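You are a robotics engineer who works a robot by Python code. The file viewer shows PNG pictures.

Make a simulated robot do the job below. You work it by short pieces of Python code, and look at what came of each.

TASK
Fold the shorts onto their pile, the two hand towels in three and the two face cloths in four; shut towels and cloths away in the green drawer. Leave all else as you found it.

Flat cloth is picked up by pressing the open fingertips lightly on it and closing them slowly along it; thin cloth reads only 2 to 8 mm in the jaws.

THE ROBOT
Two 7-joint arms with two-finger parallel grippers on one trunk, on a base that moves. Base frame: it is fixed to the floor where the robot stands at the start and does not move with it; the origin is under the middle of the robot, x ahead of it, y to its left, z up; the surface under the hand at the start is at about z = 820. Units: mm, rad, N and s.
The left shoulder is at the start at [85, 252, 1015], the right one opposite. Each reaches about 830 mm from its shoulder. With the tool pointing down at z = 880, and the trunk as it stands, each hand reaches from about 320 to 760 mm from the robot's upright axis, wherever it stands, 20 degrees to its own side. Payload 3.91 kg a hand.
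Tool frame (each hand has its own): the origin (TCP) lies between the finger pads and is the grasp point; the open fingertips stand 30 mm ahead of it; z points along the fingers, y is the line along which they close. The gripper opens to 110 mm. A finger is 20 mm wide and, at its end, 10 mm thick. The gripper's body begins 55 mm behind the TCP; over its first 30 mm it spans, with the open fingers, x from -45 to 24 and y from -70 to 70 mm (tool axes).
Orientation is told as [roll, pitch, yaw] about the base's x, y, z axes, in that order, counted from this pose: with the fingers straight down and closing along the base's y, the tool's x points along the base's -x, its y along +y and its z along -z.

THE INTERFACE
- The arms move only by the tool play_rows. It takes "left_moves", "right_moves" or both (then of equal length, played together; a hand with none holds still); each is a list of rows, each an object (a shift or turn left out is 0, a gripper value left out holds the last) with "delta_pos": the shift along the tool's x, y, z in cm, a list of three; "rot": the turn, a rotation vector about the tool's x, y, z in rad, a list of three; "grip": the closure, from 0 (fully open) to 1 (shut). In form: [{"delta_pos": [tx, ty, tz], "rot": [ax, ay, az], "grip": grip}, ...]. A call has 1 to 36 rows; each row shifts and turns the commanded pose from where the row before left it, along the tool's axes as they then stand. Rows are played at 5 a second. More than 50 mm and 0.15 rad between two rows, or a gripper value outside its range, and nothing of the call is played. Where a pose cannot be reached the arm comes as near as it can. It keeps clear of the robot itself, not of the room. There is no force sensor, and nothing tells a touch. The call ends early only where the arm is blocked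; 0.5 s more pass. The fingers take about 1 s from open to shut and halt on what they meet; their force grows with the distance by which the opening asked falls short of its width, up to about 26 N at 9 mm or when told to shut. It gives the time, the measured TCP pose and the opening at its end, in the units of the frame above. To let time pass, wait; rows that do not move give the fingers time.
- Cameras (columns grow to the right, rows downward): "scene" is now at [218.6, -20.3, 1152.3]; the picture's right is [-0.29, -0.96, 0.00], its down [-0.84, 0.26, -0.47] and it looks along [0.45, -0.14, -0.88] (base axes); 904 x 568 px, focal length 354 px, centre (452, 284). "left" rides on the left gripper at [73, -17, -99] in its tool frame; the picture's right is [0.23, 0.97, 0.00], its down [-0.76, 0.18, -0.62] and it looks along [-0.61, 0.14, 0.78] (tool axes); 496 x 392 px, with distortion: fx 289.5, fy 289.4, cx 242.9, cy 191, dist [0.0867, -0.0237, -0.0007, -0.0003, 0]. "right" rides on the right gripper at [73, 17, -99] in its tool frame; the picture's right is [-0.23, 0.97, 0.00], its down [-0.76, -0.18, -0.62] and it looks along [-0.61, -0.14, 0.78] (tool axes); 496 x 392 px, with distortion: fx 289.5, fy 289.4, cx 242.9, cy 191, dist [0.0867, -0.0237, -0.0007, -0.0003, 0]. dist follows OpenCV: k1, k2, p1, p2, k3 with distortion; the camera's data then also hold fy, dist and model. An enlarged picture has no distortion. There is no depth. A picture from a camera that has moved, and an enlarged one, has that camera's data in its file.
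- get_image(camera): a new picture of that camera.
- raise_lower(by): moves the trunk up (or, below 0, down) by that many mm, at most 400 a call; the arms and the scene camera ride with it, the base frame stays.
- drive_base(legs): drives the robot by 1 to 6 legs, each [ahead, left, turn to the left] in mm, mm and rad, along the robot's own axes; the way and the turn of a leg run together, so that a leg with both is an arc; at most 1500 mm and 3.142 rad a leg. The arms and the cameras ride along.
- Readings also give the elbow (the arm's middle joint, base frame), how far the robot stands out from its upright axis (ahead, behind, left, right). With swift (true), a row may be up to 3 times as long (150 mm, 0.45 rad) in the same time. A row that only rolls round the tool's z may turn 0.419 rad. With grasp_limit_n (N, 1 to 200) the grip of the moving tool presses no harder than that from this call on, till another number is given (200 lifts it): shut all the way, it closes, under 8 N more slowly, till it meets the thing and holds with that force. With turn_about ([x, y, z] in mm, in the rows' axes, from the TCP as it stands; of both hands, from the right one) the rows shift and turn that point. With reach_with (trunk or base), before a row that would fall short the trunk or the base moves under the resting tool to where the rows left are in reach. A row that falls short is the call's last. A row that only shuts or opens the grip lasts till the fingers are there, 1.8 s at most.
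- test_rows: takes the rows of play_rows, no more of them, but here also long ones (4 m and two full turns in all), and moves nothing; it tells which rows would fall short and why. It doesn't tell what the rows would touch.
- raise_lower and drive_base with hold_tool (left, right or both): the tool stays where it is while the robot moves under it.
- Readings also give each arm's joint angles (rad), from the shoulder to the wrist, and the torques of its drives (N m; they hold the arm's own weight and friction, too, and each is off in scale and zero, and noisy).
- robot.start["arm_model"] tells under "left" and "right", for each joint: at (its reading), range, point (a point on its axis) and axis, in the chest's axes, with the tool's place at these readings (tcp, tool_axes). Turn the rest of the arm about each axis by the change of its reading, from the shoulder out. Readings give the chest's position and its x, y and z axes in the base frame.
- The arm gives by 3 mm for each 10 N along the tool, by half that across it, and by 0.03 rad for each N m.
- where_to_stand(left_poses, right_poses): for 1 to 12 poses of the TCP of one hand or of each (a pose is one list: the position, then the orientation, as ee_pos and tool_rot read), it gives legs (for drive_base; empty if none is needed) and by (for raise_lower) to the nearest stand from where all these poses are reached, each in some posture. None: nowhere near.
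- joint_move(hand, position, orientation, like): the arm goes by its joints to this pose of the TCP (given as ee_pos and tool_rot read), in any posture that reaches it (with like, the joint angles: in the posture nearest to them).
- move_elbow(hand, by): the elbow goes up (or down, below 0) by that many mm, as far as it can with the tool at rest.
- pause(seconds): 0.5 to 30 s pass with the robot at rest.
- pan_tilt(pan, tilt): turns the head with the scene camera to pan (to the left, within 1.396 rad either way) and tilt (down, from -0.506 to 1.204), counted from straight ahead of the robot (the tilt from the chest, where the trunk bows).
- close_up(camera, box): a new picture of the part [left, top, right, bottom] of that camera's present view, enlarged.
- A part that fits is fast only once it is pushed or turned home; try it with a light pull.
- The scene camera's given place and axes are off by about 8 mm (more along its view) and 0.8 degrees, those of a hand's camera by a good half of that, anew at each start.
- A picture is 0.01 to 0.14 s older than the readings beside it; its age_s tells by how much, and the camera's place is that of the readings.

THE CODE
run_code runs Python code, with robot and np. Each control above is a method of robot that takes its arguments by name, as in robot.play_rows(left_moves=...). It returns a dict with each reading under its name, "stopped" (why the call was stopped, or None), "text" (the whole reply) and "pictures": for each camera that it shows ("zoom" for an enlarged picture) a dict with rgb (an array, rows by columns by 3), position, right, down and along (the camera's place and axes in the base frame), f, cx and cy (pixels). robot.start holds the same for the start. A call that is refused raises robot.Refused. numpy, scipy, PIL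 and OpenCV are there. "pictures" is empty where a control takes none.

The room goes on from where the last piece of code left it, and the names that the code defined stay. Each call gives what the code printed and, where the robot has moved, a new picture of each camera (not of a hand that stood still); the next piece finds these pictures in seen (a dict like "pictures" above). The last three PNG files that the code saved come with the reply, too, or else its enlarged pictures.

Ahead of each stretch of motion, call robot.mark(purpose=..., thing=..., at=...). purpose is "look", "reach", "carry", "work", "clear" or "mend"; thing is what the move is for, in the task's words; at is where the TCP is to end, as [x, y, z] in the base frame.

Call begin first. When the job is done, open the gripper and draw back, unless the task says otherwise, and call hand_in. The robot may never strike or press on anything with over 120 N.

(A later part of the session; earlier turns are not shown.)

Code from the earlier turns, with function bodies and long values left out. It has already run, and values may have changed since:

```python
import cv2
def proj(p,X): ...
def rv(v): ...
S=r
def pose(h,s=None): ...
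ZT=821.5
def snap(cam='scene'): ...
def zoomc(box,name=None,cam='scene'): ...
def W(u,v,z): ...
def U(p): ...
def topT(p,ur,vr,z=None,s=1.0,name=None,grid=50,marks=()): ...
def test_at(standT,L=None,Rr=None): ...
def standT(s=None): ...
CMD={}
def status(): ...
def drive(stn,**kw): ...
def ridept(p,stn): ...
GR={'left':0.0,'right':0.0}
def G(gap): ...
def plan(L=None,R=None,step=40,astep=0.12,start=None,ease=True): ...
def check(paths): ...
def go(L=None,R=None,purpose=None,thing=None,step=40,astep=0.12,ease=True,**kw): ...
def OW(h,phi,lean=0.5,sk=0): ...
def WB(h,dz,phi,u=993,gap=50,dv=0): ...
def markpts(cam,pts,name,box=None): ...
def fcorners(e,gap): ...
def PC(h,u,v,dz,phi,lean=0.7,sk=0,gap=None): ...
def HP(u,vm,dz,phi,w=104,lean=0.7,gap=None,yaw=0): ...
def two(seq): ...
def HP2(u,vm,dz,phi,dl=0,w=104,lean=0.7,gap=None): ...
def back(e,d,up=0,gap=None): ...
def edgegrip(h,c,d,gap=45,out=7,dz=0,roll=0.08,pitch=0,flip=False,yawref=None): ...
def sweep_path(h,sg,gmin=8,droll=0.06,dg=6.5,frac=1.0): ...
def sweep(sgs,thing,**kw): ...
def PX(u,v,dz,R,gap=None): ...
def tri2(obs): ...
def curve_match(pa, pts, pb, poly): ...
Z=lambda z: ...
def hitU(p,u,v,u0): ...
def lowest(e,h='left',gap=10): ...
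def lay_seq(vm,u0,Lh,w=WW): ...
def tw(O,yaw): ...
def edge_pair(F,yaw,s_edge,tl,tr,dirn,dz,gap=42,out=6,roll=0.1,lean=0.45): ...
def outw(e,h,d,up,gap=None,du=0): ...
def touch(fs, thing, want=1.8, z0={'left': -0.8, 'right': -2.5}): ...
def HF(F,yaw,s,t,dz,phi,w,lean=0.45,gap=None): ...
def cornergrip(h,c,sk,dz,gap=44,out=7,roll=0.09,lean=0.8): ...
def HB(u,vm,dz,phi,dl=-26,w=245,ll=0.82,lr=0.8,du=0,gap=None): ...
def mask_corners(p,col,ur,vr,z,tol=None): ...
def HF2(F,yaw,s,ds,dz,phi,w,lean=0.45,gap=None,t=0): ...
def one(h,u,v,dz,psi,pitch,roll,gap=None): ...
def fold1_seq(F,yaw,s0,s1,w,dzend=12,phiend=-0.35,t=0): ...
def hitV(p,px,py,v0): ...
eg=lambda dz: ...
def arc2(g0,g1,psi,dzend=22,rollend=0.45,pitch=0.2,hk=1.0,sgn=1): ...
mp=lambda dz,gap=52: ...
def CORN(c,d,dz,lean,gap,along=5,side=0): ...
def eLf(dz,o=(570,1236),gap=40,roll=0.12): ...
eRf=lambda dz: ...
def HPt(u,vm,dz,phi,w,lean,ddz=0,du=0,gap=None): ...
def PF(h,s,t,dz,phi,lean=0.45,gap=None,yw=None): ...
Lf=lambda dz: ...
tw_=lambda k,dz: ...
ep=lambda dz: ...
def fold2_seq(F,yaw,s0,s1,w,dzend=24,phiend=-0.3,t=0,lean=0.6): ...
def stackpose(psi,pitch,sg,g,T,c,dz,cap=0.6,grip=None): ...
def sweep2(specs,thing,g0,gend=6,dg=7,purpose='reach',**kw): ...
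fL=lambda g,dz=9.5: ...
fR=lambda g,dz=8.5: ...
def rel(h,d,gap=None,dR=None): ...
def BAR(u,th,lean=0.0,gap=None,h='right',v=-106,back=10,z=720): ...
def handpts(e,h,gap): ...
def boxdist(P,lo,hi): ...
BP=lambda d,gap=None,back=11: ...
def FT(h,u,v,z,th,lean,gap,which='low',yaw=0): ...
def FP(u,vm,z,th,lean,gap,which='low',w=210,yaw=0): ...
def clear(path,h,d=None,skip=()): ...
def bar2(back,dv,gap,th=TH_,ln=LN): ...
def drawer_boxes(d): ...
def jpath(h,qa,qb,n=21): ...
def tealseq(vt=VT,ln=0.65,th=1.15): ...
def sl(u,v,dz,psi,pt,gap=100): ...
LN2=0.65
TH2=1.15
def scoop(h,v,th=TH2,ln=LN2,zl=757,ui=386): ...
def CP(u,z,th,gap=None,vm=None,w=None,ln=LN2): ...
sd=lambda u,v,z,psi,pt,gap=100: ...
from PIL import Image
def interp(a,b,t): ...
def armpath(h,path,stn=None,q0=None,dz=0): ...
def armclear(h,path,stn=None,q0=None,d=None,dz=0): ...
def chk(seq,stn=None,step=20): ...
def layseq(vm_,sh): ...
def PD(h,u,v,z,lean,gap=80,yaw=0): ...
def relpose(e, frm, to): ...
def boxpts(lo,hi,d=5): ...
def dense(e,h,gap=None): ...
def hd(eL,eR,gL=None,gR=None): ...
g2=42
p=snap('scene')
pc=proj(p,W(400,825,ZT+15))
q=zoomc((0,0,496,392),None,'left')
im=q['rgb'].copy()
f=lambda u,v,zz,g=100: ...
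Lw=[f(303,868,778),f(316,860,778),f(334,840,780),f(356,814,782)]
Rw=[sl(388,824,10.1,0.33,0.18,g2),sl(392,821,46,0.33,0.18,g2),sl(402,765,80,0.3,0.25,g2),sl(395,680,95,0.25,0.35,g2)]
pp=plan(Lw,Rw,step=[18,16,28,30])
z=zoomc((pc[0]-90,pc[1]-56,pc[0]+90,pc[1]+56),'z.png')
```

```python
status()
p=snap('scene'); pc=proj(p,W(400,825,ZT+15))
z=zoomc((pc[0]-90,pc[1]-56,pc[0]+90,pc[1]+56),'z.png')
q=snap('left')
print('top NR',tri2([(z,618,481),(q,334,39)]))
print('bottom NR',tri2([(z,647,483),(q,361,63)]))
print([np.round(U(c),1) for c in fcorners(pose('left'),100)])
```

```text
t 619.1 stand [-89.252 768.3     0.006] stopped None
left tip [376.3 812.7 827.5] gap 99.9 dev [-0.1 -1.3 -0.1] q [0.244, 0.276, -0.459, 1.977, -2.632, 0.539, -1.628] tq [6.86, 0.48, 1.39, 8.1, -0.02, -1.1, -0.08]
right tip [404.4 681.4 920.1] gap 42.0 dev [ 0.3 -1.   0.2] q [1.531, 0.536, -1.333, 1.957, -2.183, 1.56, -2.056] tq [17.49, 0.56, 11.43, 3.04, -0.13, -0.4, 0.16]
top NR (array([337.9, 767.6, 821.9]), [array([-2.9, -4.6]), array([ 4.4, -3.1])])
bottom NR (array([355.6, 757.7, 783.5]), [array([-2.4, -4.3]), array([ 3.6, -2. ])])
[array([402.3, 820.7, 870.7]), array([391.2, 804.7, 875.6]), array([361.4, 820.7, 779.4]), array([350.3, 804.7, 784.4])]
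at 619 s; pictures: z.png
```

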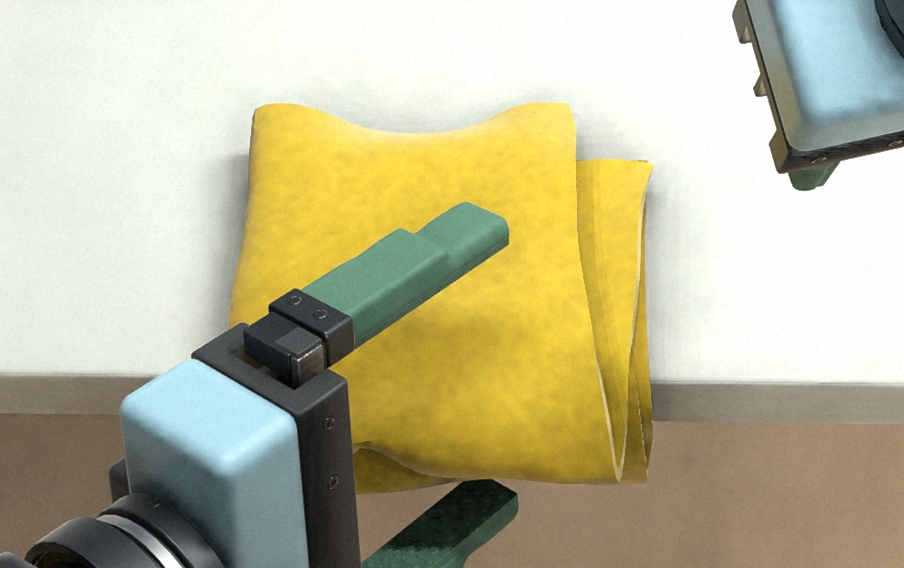

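```python
zl=zoomc((230,20,470,270),'zl.png','left')
pc2=proj(p,W(345,800,795)); z2=zoomc((pc2[0]-50,pc2[1]-32,pc2[0]+50,pc2[1]+32),'z2.png')
print(U(q['position']),U(p['position']))
```

```text
[253.556 831.984 904.565] [  69.623  761.803 1380.572]
at 619 s; pictures: zl.png, z2.png
```

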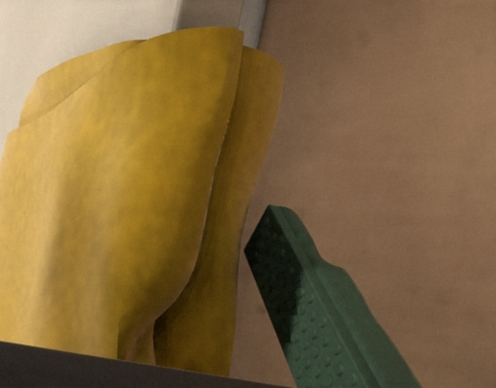

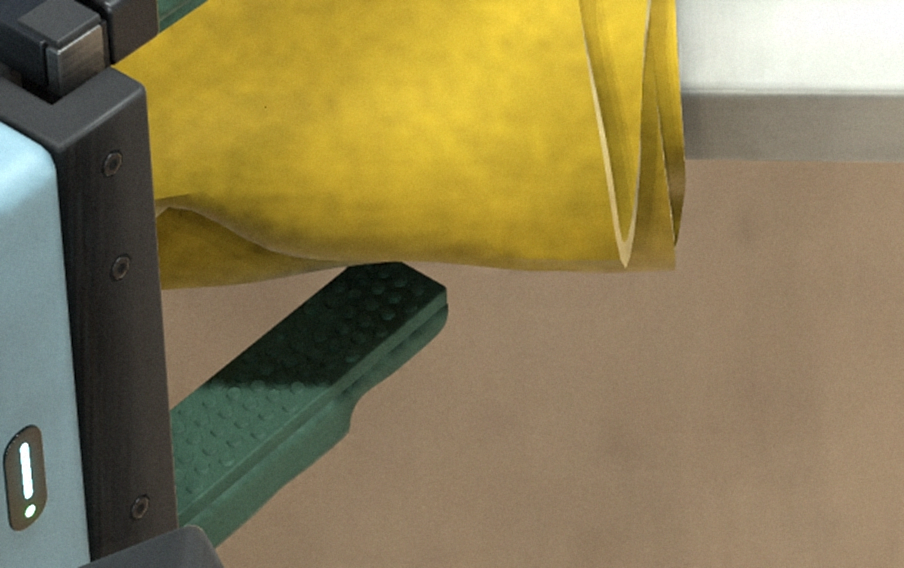

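```python
vy=814
f=lambda u,v,zz,g=100:FT('left',u,v,zz,TH2,LN2,g)
Lw=[f(356,vy,765,109),f(383,vy,761,109),f(379,vy,770,108),f(361,vy,785,96),f(358,vy,803,72),f(358,vy,817,46)]
pp=plan(Lw,None,step=[12,15,9,12,12,10]); print(check(pp),clear(pp['left'],'left')['table'])
r=go(Lw,None,purpose='reach',thing='yellow face cloth',step=[12,15,9,12,12,10])
z=zoomc((pc[0]-90,pc[1]-56,pc[0]+90,pc[1]+56),'z.png')
```

```text
every row is in reach 4
t 621.6 stand [-89.252 768.3     0.006] stopped None
left tip [367.4 813.4 838.5] gap 73.8 dev [-0.1 -0.7  0.6] q [0.218, 0.274, -0.449, 2.033, -2.656, 0.572, -1.611] tq [5.51, -0.57, 1.09, 8.67, -0.09, -0.94, -0.01]
right tip [404.5 681.5 919.8] gap 42.0 dev [ 0.4 -0.9 -0.1] q [1.531, 0.536, -1.333, 1.955, -2.182, 1.562, -2.056] tq [17.92, 0.49, 11.76, 3.1, -0.23, -0.34, 0.15]
at 623 s; pictures: scene, left, z.png
```

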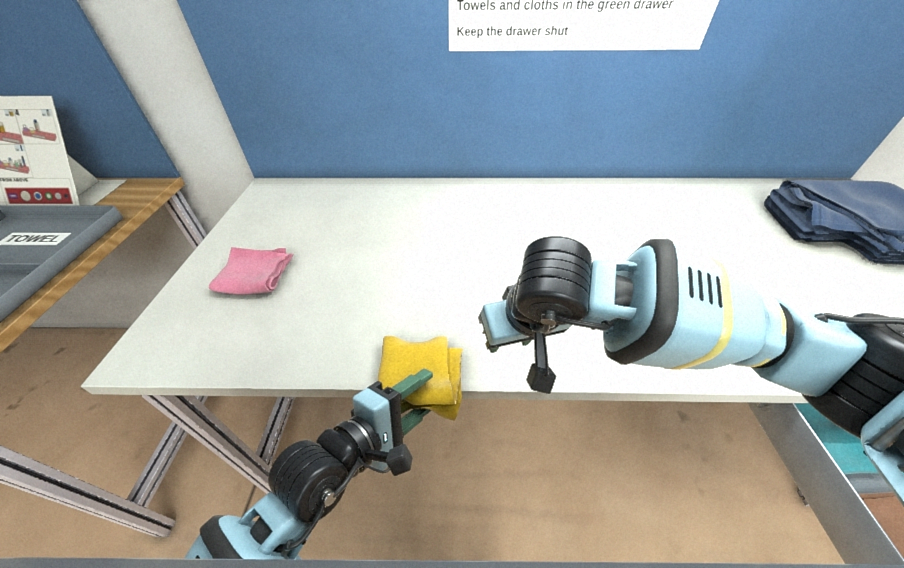

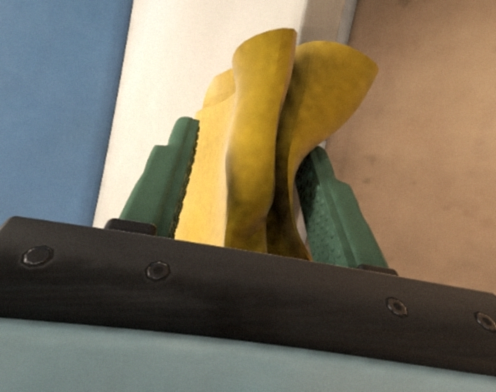

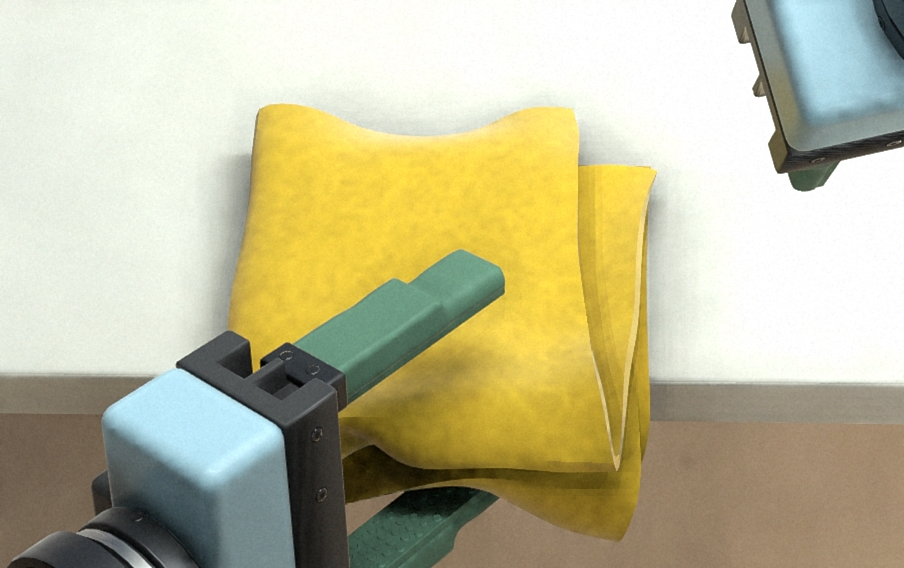

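```python
fy=f(358.5,vy,820,18); fy=(fy[0],fy[1],1.0)
r=go([f(358.5,vy,820,26),fy,fy],None,purpose='reach',thing='yellow face cloth',step=[5,3,3],grasp_limit_n=200)
z=zoomc((pc[0]-90,pc[1]-56,pc[0]+90,pc[1]+56),'z.png')
zl=zoomc((130,20,390,270),'zl.png','left')
```

```text
t 624.4 stand [-89.252 768.3     0.006] stopped None
left tip [362.3 813.6 828.6] gap 12.9 dev [ 0.1 -0.4  0.2] q [0.201, 0.283, -0.459, 2.012, -2.649, 0.525, -1.623] tq [4.91, 1.12, 1.18, 7.53, 0.12, -0.61, -0.03]
right tip [404.4 681.6 919.8] gap 42.0 dev [ 0.3 -0.8 -0.1] q [1.531, 0.534, -1.333, 1.955, -2.182, 1.562, -2.056] tq [17.85, 0.41, 11.89, 3.34, -0.24, -0.36, 0.24]
at 624 s; pictures: scene, left, z.png, zl.png
```

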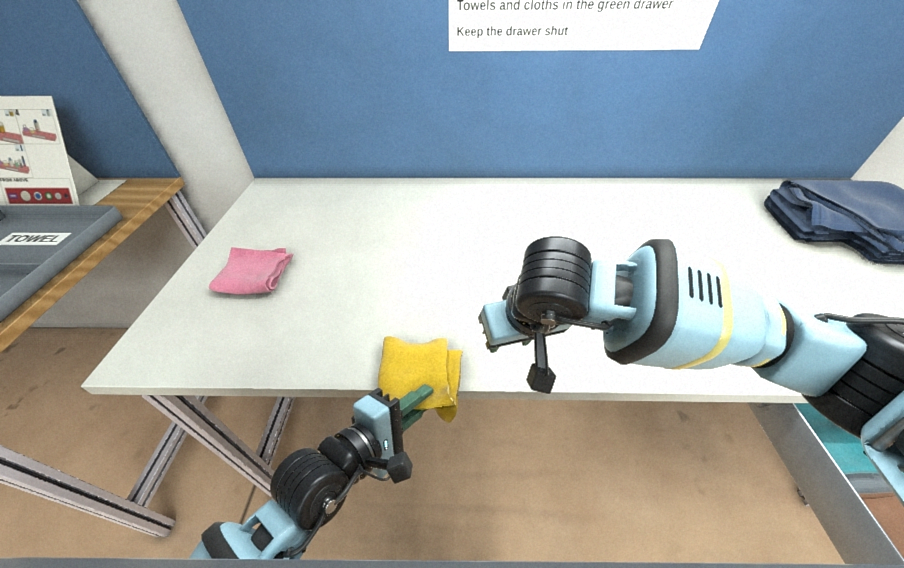

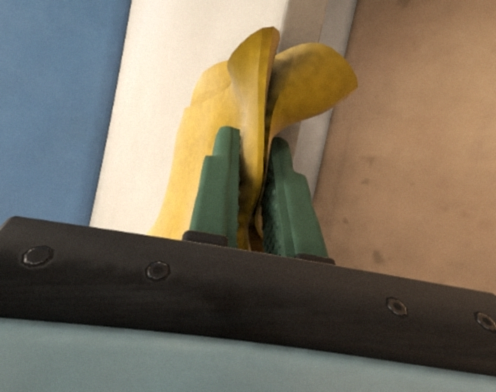

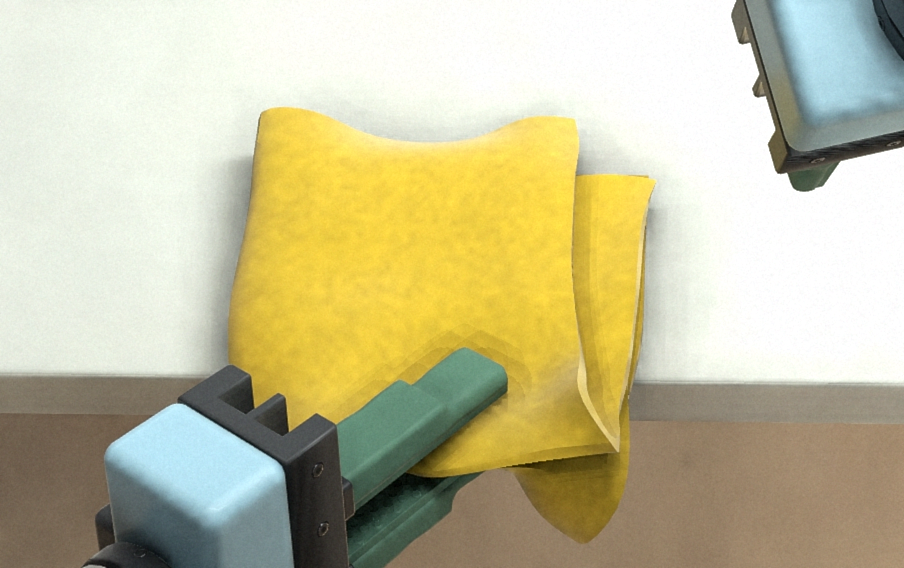

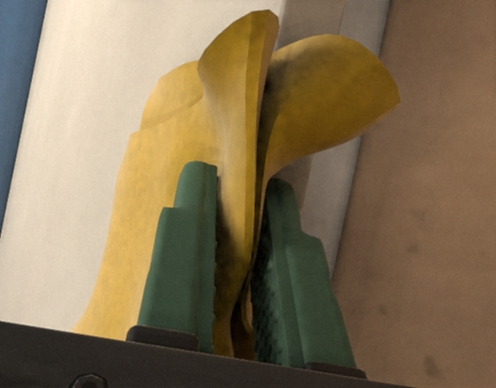

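```python
C1=lambda u,v,zz,th,g=None,ln=LN2:PX(u,v,zz-ZT,OW('left',th,ln),g)
Lw=[C1(352,vy,852,1.05),C1(328,vy+5,890,.8),C1(305,vy+15,922,.6),C1(295,vy+25,935,.52)]
pp=plan(Lw,None,step=[12,16,18,16]); print(check(pp),min(hd(x,(CMD['right'][0],CMD['right'][1],GR['right'])) for x in pp['left']))
r=go(Lw,None,purpose='carry',thing='yellow face cloth',step=[12,16,18,16])
p=snap('scene'); pc=proj(p,W(295,vy+25,900))
z=zoomc((pc[0]-90,pc[1]-56,pc[0]+90,pc[1]+56),'z.png')
```

```text
every row is in reach 106
t 626.9 stand [-89.252 768.3     0.006] stopped None
left tip [294.5 837.8 936.1] gap 12.0 dev [-0.7 -1.2  1. ] q [0.431, 0.182, -0.284, 2.438, -2.491, 1.682, -1.065] tq [7.63, 0.59, 1.19, 5.36, 0.21, -0.67, 0.08]
right tip [404.4 681.6 919.9] gap 42.0 dev [ 0.3 -0.8 -0. ] q [1.532, 0.536, -1.333, 1.955, -2.182, 1.564, -2.056] tq [17.5, 0.22, 11.8, 3.68, -0.24, -0.3, 0.21]
at 627 s; pictures: scene, left, z.png
```

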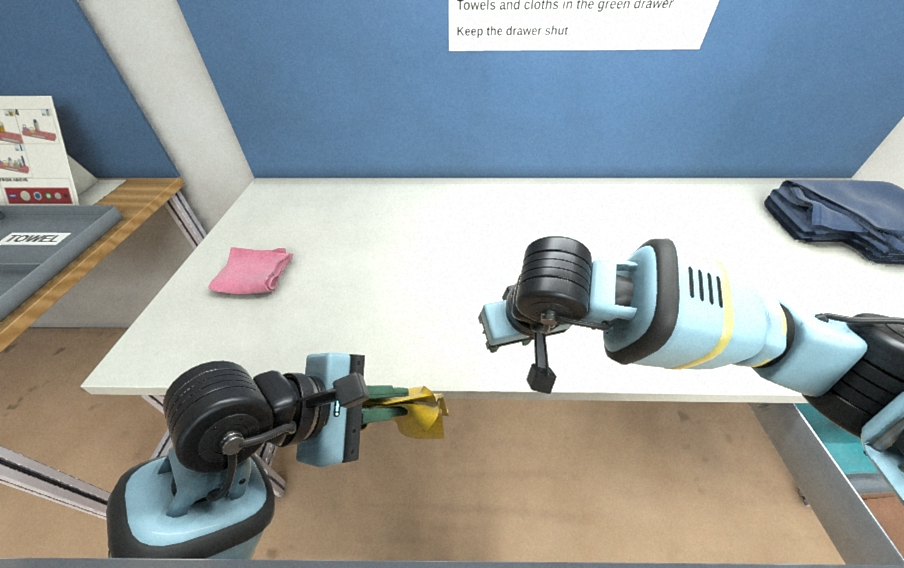

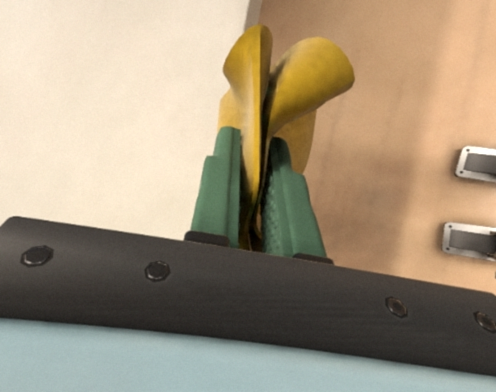

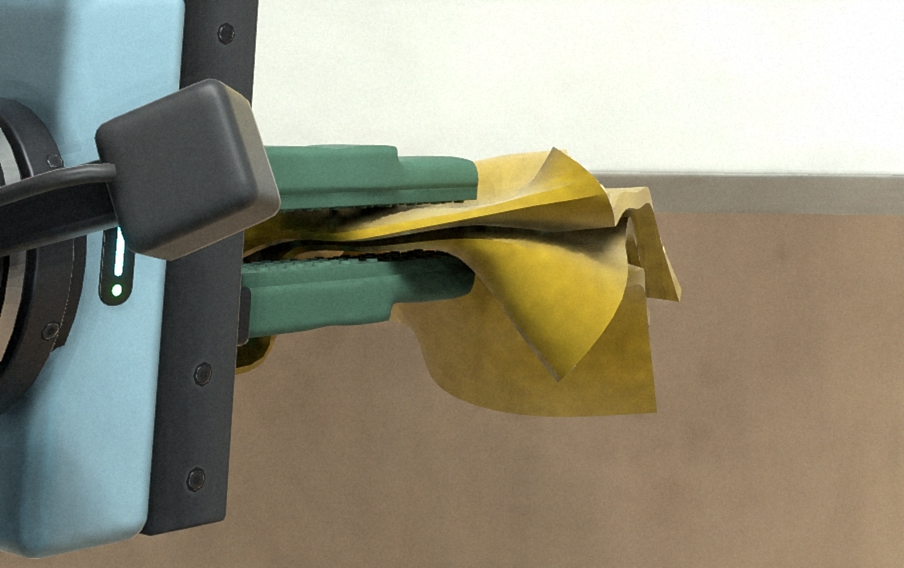

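```python
vt=-270
def layL(vt,sh=0):
    return [C1(318+sh,vt,880,.47),C1(324+sh,vt,832,.42),C1(305+sh,vt,800,.45),C1(268+sh,vt,760,.5),C1(230+sh,vt,730,.5),C1(208+sh,vt,716,.42)]
for stn in((-160,-345,0),(-160,-375,0),(-140,-360,0)):
    a=standT(); s0=relpose((CMD['left'][0],CMD['left'][1],1),a,stn); s1=relpose((CMD['right'][0],CMD['right'][1],GR['right']),a,stn)
    Lw=layL(vt)+[C1(197,vt,716,.28,36),C1(177,vt,723,.2,48),C1(168,vt+10,765,.2,50)]
    pp=plan(Lw,None,step=20,start={'left':s0[:2]})
    print(stn,test_at(stn,[s0]+Lw),clear(pp['left'],'left'),armclear('left',pp['left'],stn),min(hd(x,s1) for x in pp['left']))
    print('  body min z',min(handpts(x,'left',12)[:96,2].min() for x in pp['left']))
```

```text
(-160, -345, 0) every row is in reach {'front': 24, 'left': 250, 'right': 89, 'floor': 13, 'table': 36, 'bar': 91, 'legR': 57, 'legL': 147} {'front': 89, 'left': 242, 'right': 250, 'table': 195, 'err': np.float64(0.0)} 92
  body min z 726.4075774802186
(-160, -375, 0) every row is in reach {'front': 24, 'left': 250, 'right': 89, 'floor': 13, 'table': 33, 'bar': 91, 'legR': 58, 'legL': 147} {'front': 90, 'left': 256, 'right': 249, 'table': 195, 'err': np.float64(0.0)} 112
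  body min z 725.4936299565134
(-140, -360, 0) every row is in reach {'front': 24, 'left': 250, 'right': 89, 'floor': 13, 'table': 33, 'bar': 91, 'legR': 58, 'legL': 147} {'front': 91, 'left': 244, 'right': 249, 'table': 194, 'err': np.float64(0.0)} 111
  body min z 725.4038166014773
at 627 s; pictures: scene
```

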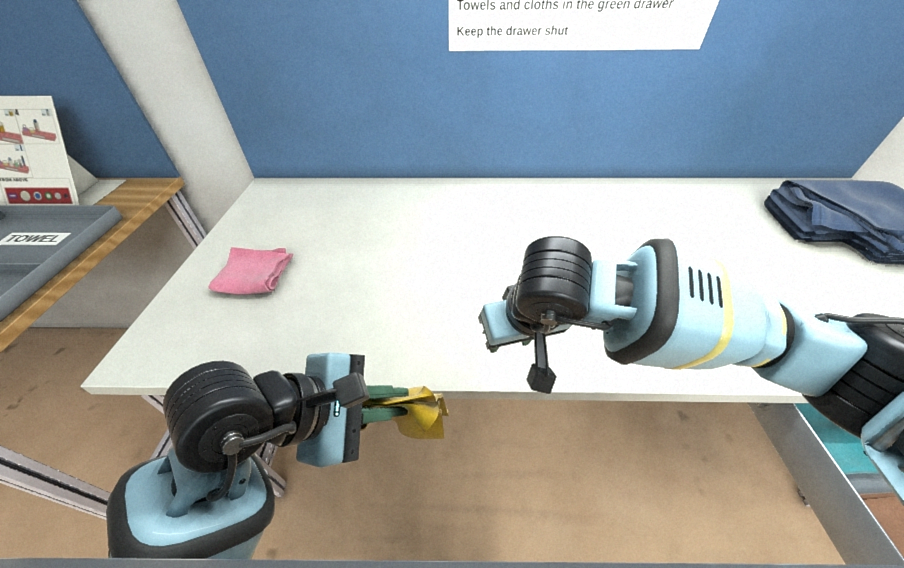

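```python
stn=(-160,-345,0)
robot.mark(purpose='carry',thing='yellow face cloth',at=[float(x) for x in ridept(CMD['left'][0],stn)])
print(U(S['left_elbow']),U(S['right_elbow']))
drive(stn)
p=snap('scene'); topT(p,(60,500),(-450,200),z=695,s=1.4,name='t.png')
pc=proj(p,CMD['left'][0]); z=zoomc((pc[0]-70,pc[1]-46,pc[0]+110,pc[1]+66),'z.png')
```

```text
[  10.167 1069.261  871.1  ] [ 240.176  370.683 1088.9  ]
t 637.5 stand [-166.059 -333.589   -0.013] stopped None
left tip [ 217.3 -270.7  935.7] gap 12.0 dev [0. 0. 0.] q [0.435, 0.183, -0.283, 2.433, -2.482, 1.684, -1.066] tq [7.48, 0.29, 0.98, 6.15, 0.19, -0.76, 0.01]
right tip [ 323.6 -428.8  920. ] gap 42.0 dev [0. 0. 0.] q [1.532, 0.534, -1.333, 1.955, -2.182, 1.564, -2.054] tq [17.66, 0.26, 12.18, 3.15, -0.26, -0.27, 0.19]
at 638 s; pictures: scene, right, left, t.png, z.png
```

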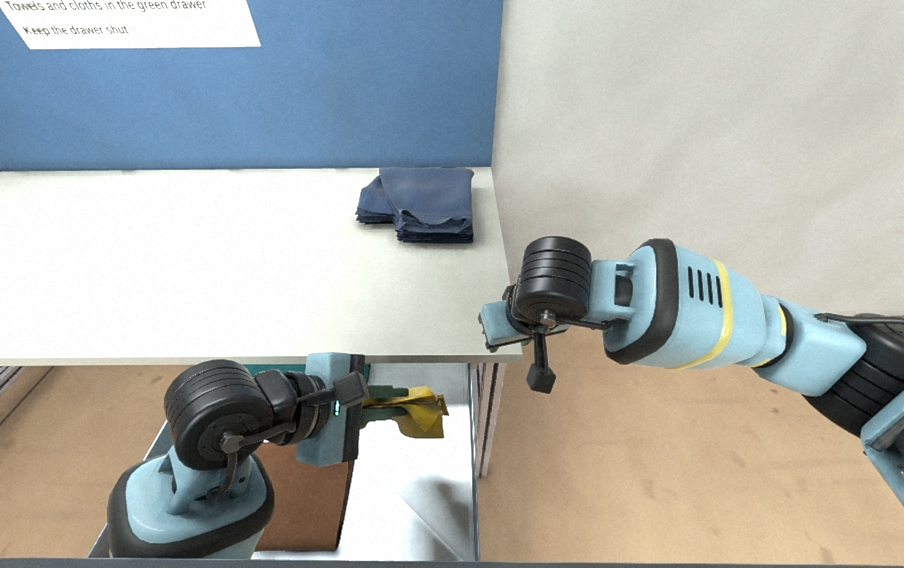

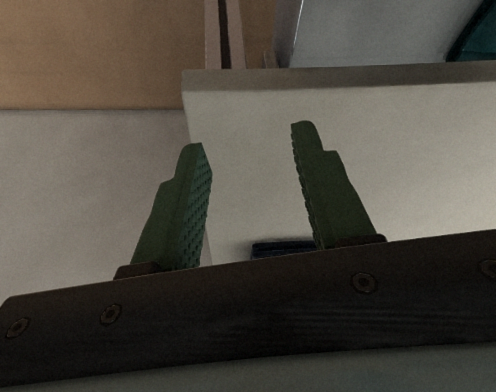

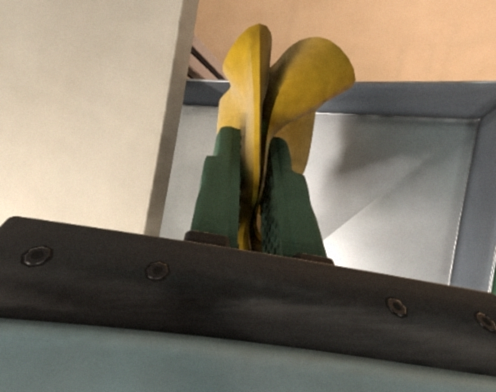

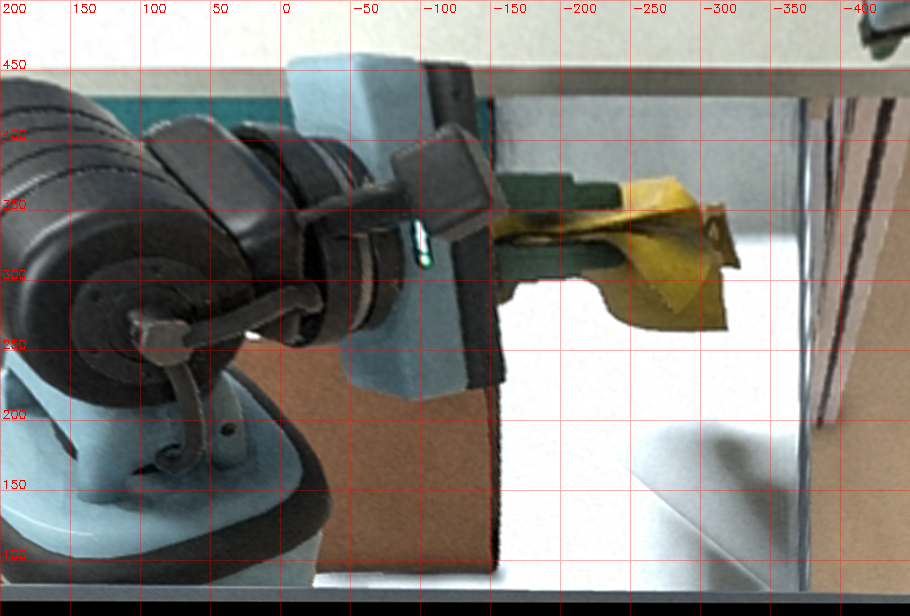

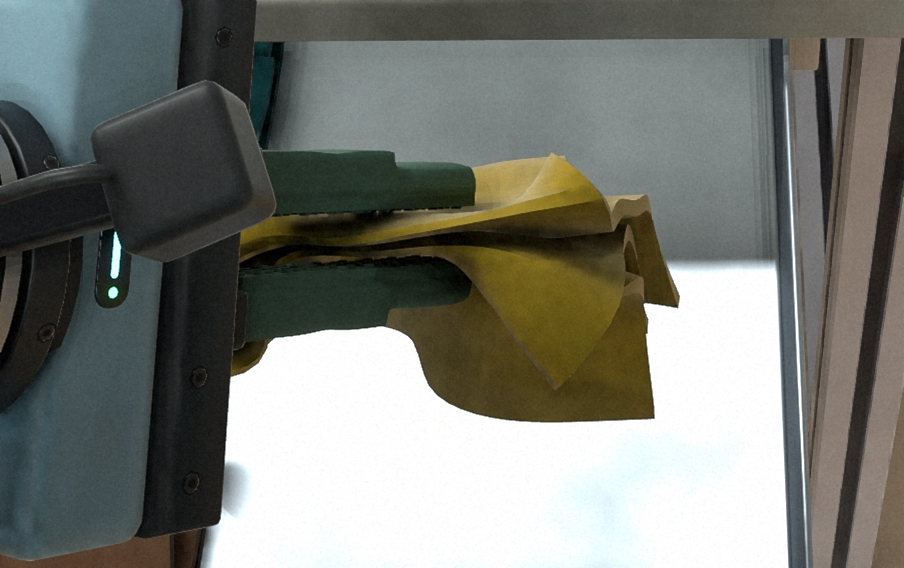

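```python
vt=-269
Lw=[C1(290,vt,890,.5),C1(328,vt,832,.47),C1(326,vt,803,.48),C1(295,vt,790,.52),C1(262,vt,770,.56),C1(233,vt,742,.54),C1(214,vt,723,.48),C1(206,vt,716,.43)]
stp=[30,22,13,14,15,15,12,8]
pp=plan(Lw,None,step=stp); print(check(pp),clear(pp['left'],'left'),armclear('left',pp['left']),min(hd(x,(CMD['right'][0],CMD['right'][1],GR['right'])) for x in pp['left']))
r=go(Lw,None,purpose='carry',thing='yellow face cloth',step=stp)
p=snap('scene'); pc=proj(p,W(235,-260,705)); z=zoomc((pc[0]-95,pc[1]-60,pc[0]+95,pc[1]+60),'z.png')
```

```text
every row is in reach {'front': 29, 'left': 248, 'right': 90, 'floor': 16, 'table': 29, 'bar': 103, 'legR': 70, 'legL': 144} {'front': 88, 'left': 239, 'right': 250, 'table': 184, 'err': np.float64(0.4)} 88
t 642.9 stand [-166.071 -333.788   -0.013] stopped None
left tip [ 206.5 -269.2  716.7] gap 12.0 dev [ 0.4 -0.3  0.8] q [0.148, 0.199, -0.309, 1.944, -2.508, 1.114, -1.438] tq [4.71, 0.3, 0.58, 8.11, 0.43, -0.56, 0.1]
right tip [ 323.7 -429.2  920. ] gap 42.0 dev [ 0.2 -0.4  0. ] q [1.532, 0.534, -1.333, 1.955, -2.182, 1.564, -2.054] tq [17.9, 0.35, 11.98, 3.1, -0.21, -0.4, 0.23]
at 643 s; pictures: scene, left, z.png
```

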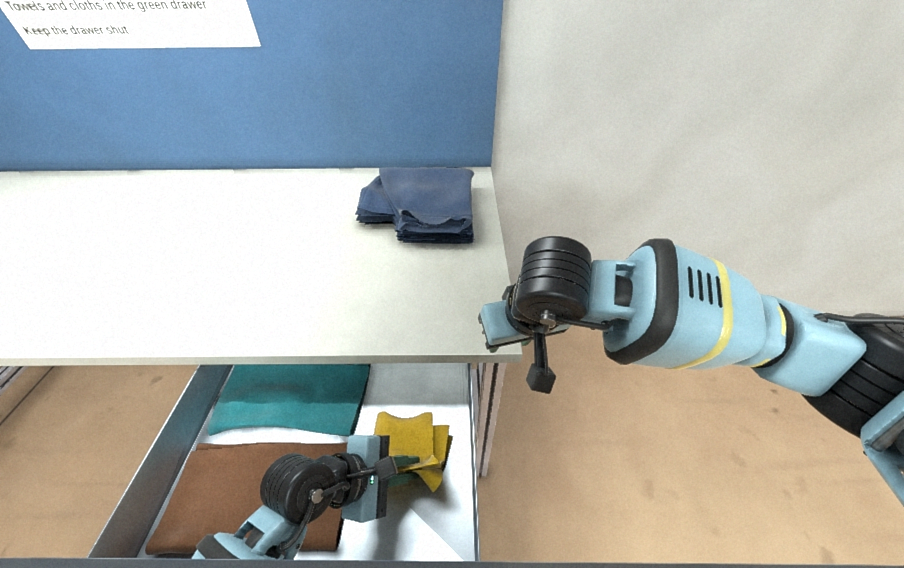

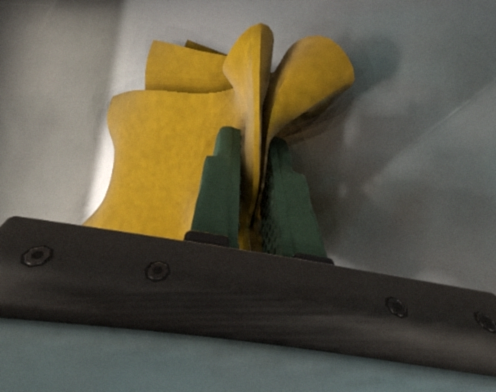

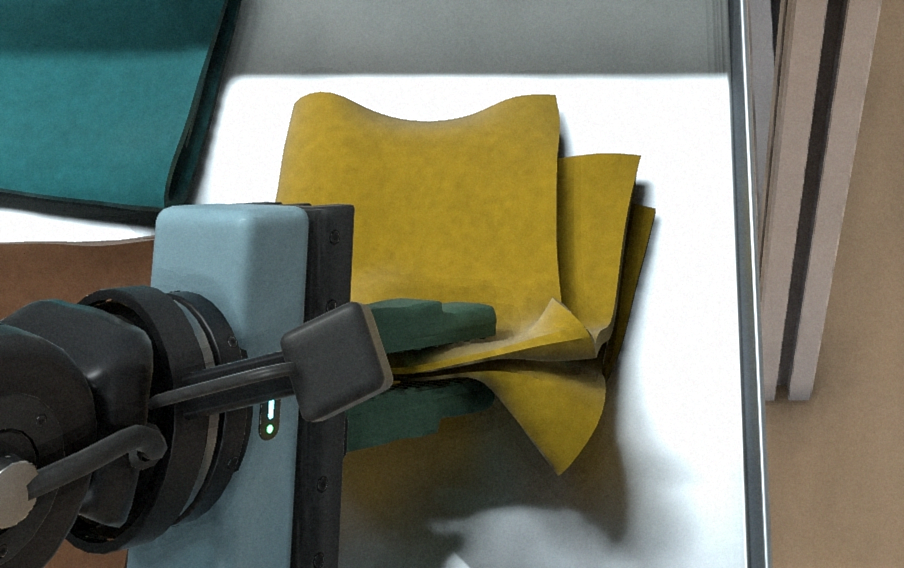

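```python
Lw=[C1(195,vt,716,.32,36),C1(176,vt+2,723,.22,50),C1(168,vt+14,768,.2,54)]
pp=plan(Lw,None,step=[7,9,16]); print(check(pp),clear(pp['left'],'left'))
r=go(Lw,None,purpose='clear',thing='yellow face cloth',step=[7,9,16])
z=zoomc((pc[0]-95,pc[1]-60,pc[0]+95,pc[1]+60),'z.png')
```

```text
every row is in reach {'front': 23, 'left': 249, 'right': 90, 'floor': 12, 'table': 116, 'bar': 90, 'legR': 56, 'legL': 145}
t 645.1 stand [-166.071 -333.788   -0.013] stopped None
left tip [ 168.3 -254.7  768.2] gap 54.0 dev [0.3 0.3 0.2] q [0.171, 0.236, -0.267, 2.136, -2.428, 1.466, -1.196] tq [5.5, 0.89, 1.16, 7.73, 0.42, -0.57, -0.09]
right tip [ 323.8 -429.2  919.9] gap 42.0 dev [ 0.3 -0.4 -0.1] q [1.532, 0.534, -1.333, 1.955, -2.182, 1.564, -2.054] tq [17.84, 0.43, 11.66, 3.84, -0.23, -0.35, 0.23]
at 645 s; pictures: scene, left, z.png
```

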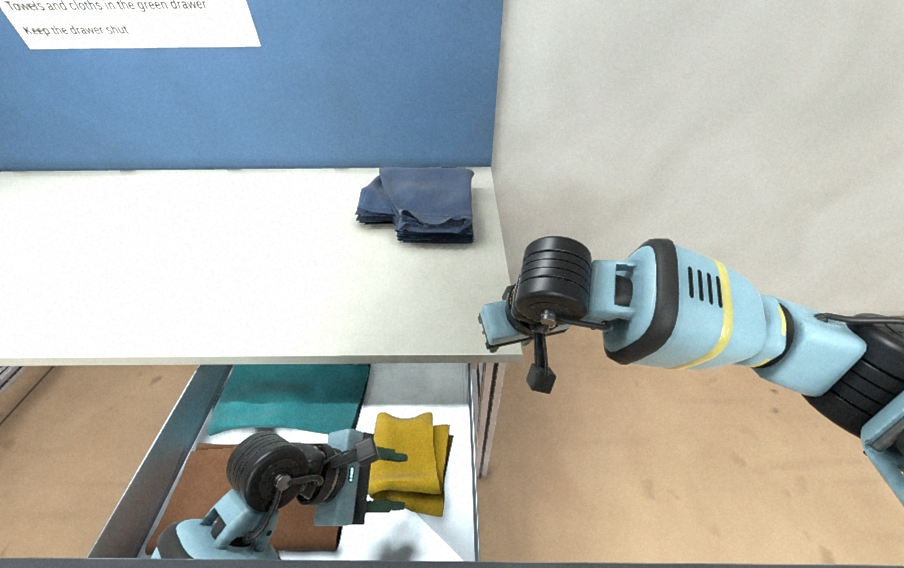

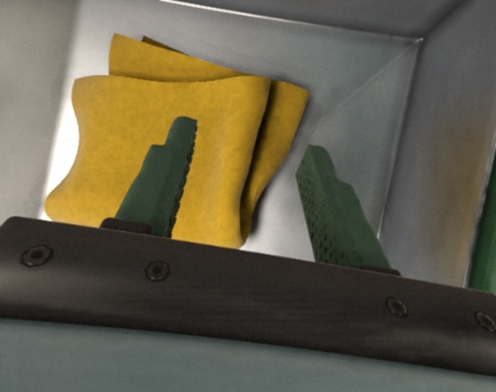

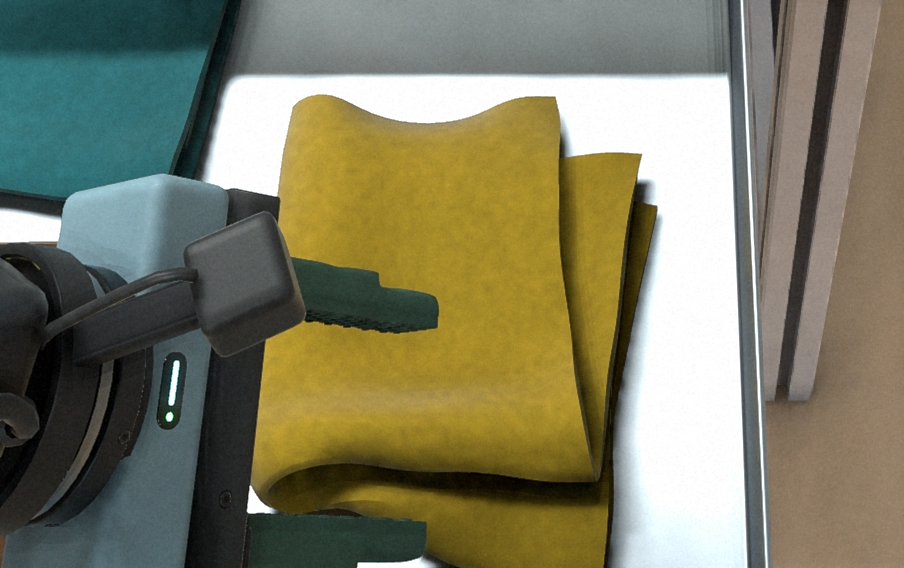

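```python
p=snap('scene'); pc=proj(p,W(225,-255,705)); z=zoomc((pc[0]-100,pc[1]-63,pc[0]+100,pc[1]+63),'z.png')
zl=zoomc((30,10,350,263),'zl.png','left')
topT(z,(110,350),(-380,-140),z=700,s=3,name='t.png',grid=20)
```

```text
at 645 s; pictures: z.png, zl.png, t.png
```

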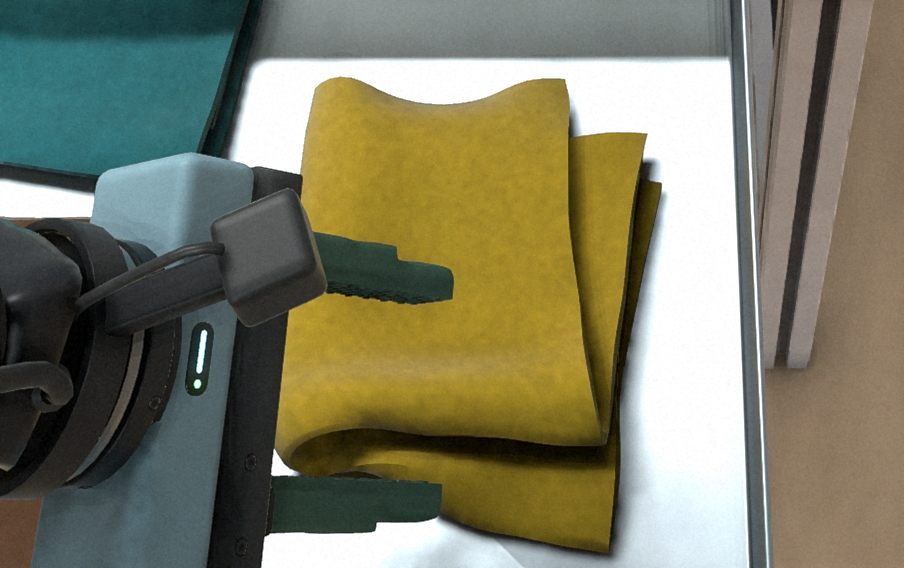

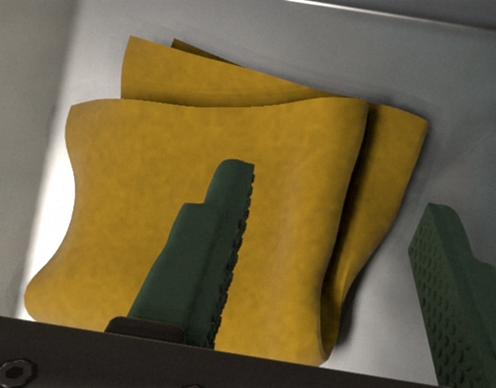

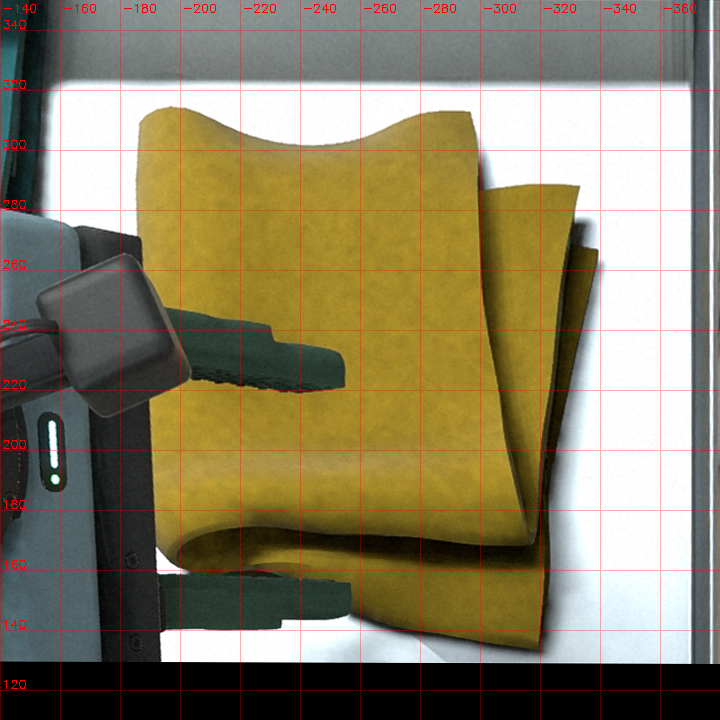

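```python
for nm,a_,b_ in(('layer1 (top) corner',(565,80),(71,107)),('layer2 corner',(646,134),(130,37)),('lower corner',(661,183),(175,39)),('top loop end',(603,445),(366,100)),('bottom loop end',(609,551),(428,121)),('spine far',(335,78),(27,305))):
    print(nm,tri2([(z,*a_),(zl,*b_)]))
```

```text
layer1 (top) corner (array([ 320.5, -295.7,  681.9]), [array([0. , 0.7]), array([-0.2,  0. ])])
layer2 corner (array([ 290.9, -332.8,  691. ]), [array([0.3, 1.8]), array([-1.2, -0.1])])
lower corner (array([ 272.5, -339.2,  682.6]), [array([0.3, 3. ]), array([-2.1, -0.3])])
top loop end (array([ 167.7, -316.8,  701.9]), [array([-0.1,  0.7]), array([-0.2, -0.1])])
bottom loop end (array([ 136.7, -318.7,  684.3]), [array([-1.2,  2.3]), array([-1. , -1.1])])
spine far (array([ 318.3, -191.7,  690.5]), [array([-2.3,  0. ]), array([ 0.8, -1.8])])
at 645 s; pictures: none, as the robot has not moved
```

```python
def PIN(A,B,zA,zB,lean=0.4,h='left'):
    A=np.array(A,float);B=np.array(B,float); d=A-B; dist=np.linalg.norm(d); yaw=np.arctan2(d[1],d[0]); th=np.arcsin((zA-zB)/dist)
    R=rv([0,0,yaw])@OW(h,th,lean)
    c=[R@np.array([a,0,30]) for a in(-10,10)]; k=int(np.argmin([x[2] for x in c])); m=(A+B)/2
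    return (W(m[0],m[1],(zA+zB)/2)-c[k],R,G(dist-10))
A_=(259,-317);B_=(213,-294)
e=PIN(A_,B_,696,699.2); print([np.round(U(c),1) for c in fcorners(e,110*(1-e[2])+10)])
Lw=[PIN((245,-305),(198,-288),752,752,0.52),PIN(A_,B_,722,725),PIN(A_,B_,704,707.2),e]
e2=PIN(A_,(183,-300),696,699.2)
pp=plan(Lw+[e2],None,step=[25,20,10,4,5]); print(check(pp),clear(pp['left'],'left'),armclear('left',pp['left']),min(hd(x,(CMD['right'][0],CMD['right'][1],GR['right'])) for x in pp['left']))
im=zl['rgb'].copy(); im2=z['rgb'].copy()
for P_,col in((A_,(255,0,0)),(B_,(0,0,255))):
    for du in(-5,0,5):
        for I,pic in((im,zl),(im2,z)):
            x,y=proj(pic,W(P_[0]+du,P_[1],697)); cv2.circle(I,(int(x),int(y)),3,col,-1)
Image.fromarray(im).save('a.png'); Image.fromarray(im2).save('b.png')
```

```text
[array([ 259., -317.,  696.]), array([ 251.2, -333.7,  703.8]), array([ 213. , -294. ,  699.2]), array([ 205.2, -310.7,  707. ])]
every row is in reach {'front': 42, 'left': 277, 'right': 30, 'floor': 6, 'table': 24, 'bar': 118, 'legR': 91, 'legL': 172} {'front': 98, 'left': 246, 'right': 175, 'table': 119, 'err': np.float64(0.3)} 60
at 645 s; pictures: scene, a.png, b.png
```

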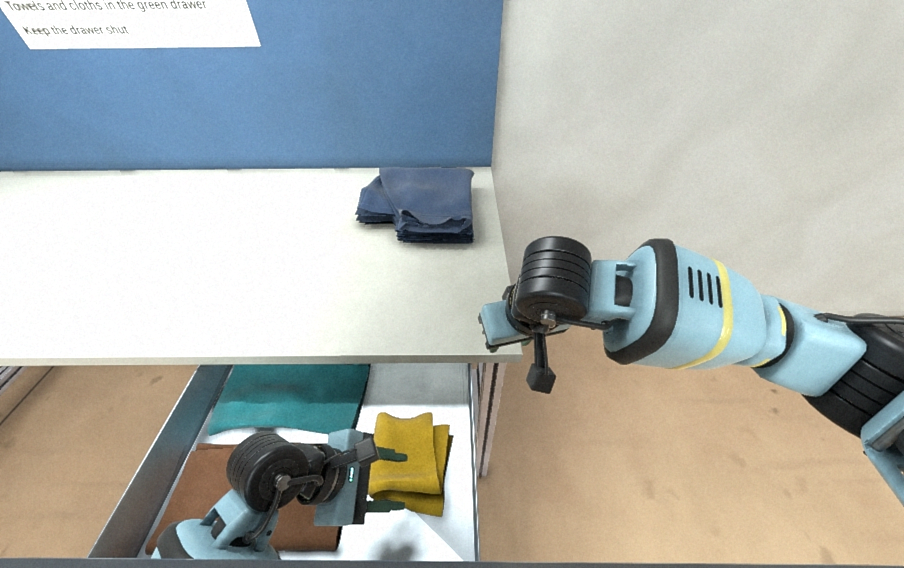

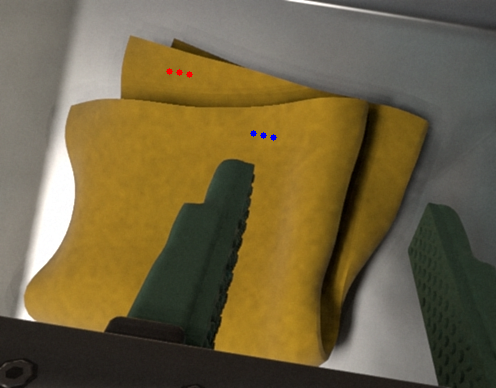

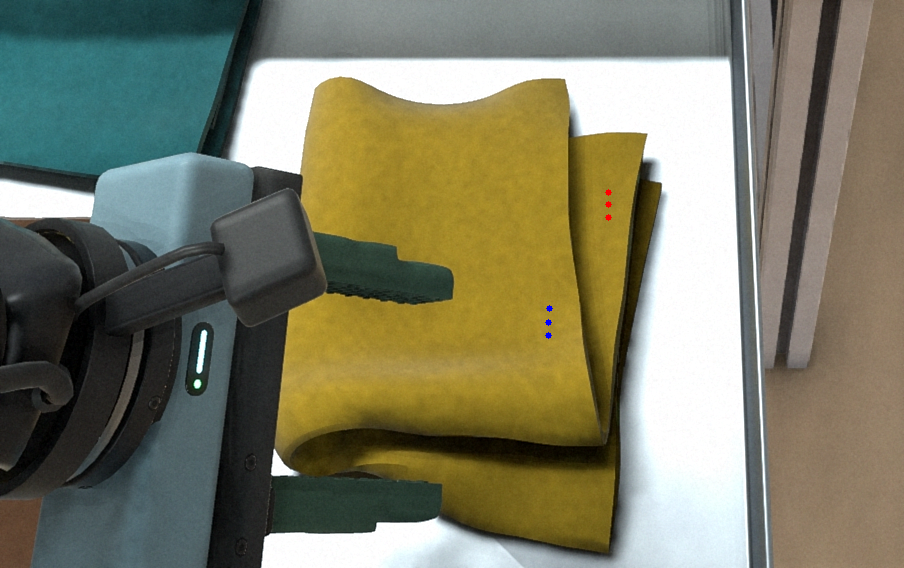

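```python
Lw[-1]=PIN(A_,B_,695.3,698.6)
r=go(Lw,None,purpose='mend',thing='yellow face cloth',step=[25,20,10,4])
print([np.round(U(c),1) for c in fcorners(pose('left'),S['left_finger_gap']+10)])
z1=zoomc((pc[0]-100,pc[1]-63,pc[0]+100,pc[1]+63),'z.png')
zl1=zoomc((80,10,420,278),'zl.png','left')
```

```text
t 647.5 stand [-166.071 -333.788   -0.013] stopped None
left tip [ 232.6 -314.   702.1] gap 41.7 dev [ 0.5 -0.1  1.3] q [0.761, 0.143, -0.698, 1.442, -2.368, 1.637, -1.309] tq [12.44, -1.61, 2.4, 6.13, -0.12, -0.25, -0.12]
right tip [ 323.5 -429.2  920. ] gap 42.0 dev [-0.  -0.4  0. ] q [1.532, 0.534, -1.333, 1.955, -2.182, 1.564, -2.054] tq [17.74, 0.74, 12.11, 2.91, -0.19, -0.45, 0.12]
[array([ 259.6, -317.1,  696.6]), array([ 251.8, -333.8,  704.4]), array([ 213.4, -294.1,  699.9]), array([ 205.6, -310.8,  707.6])]
at 647 s; pictures: scene, left, z.png, zl.png
```

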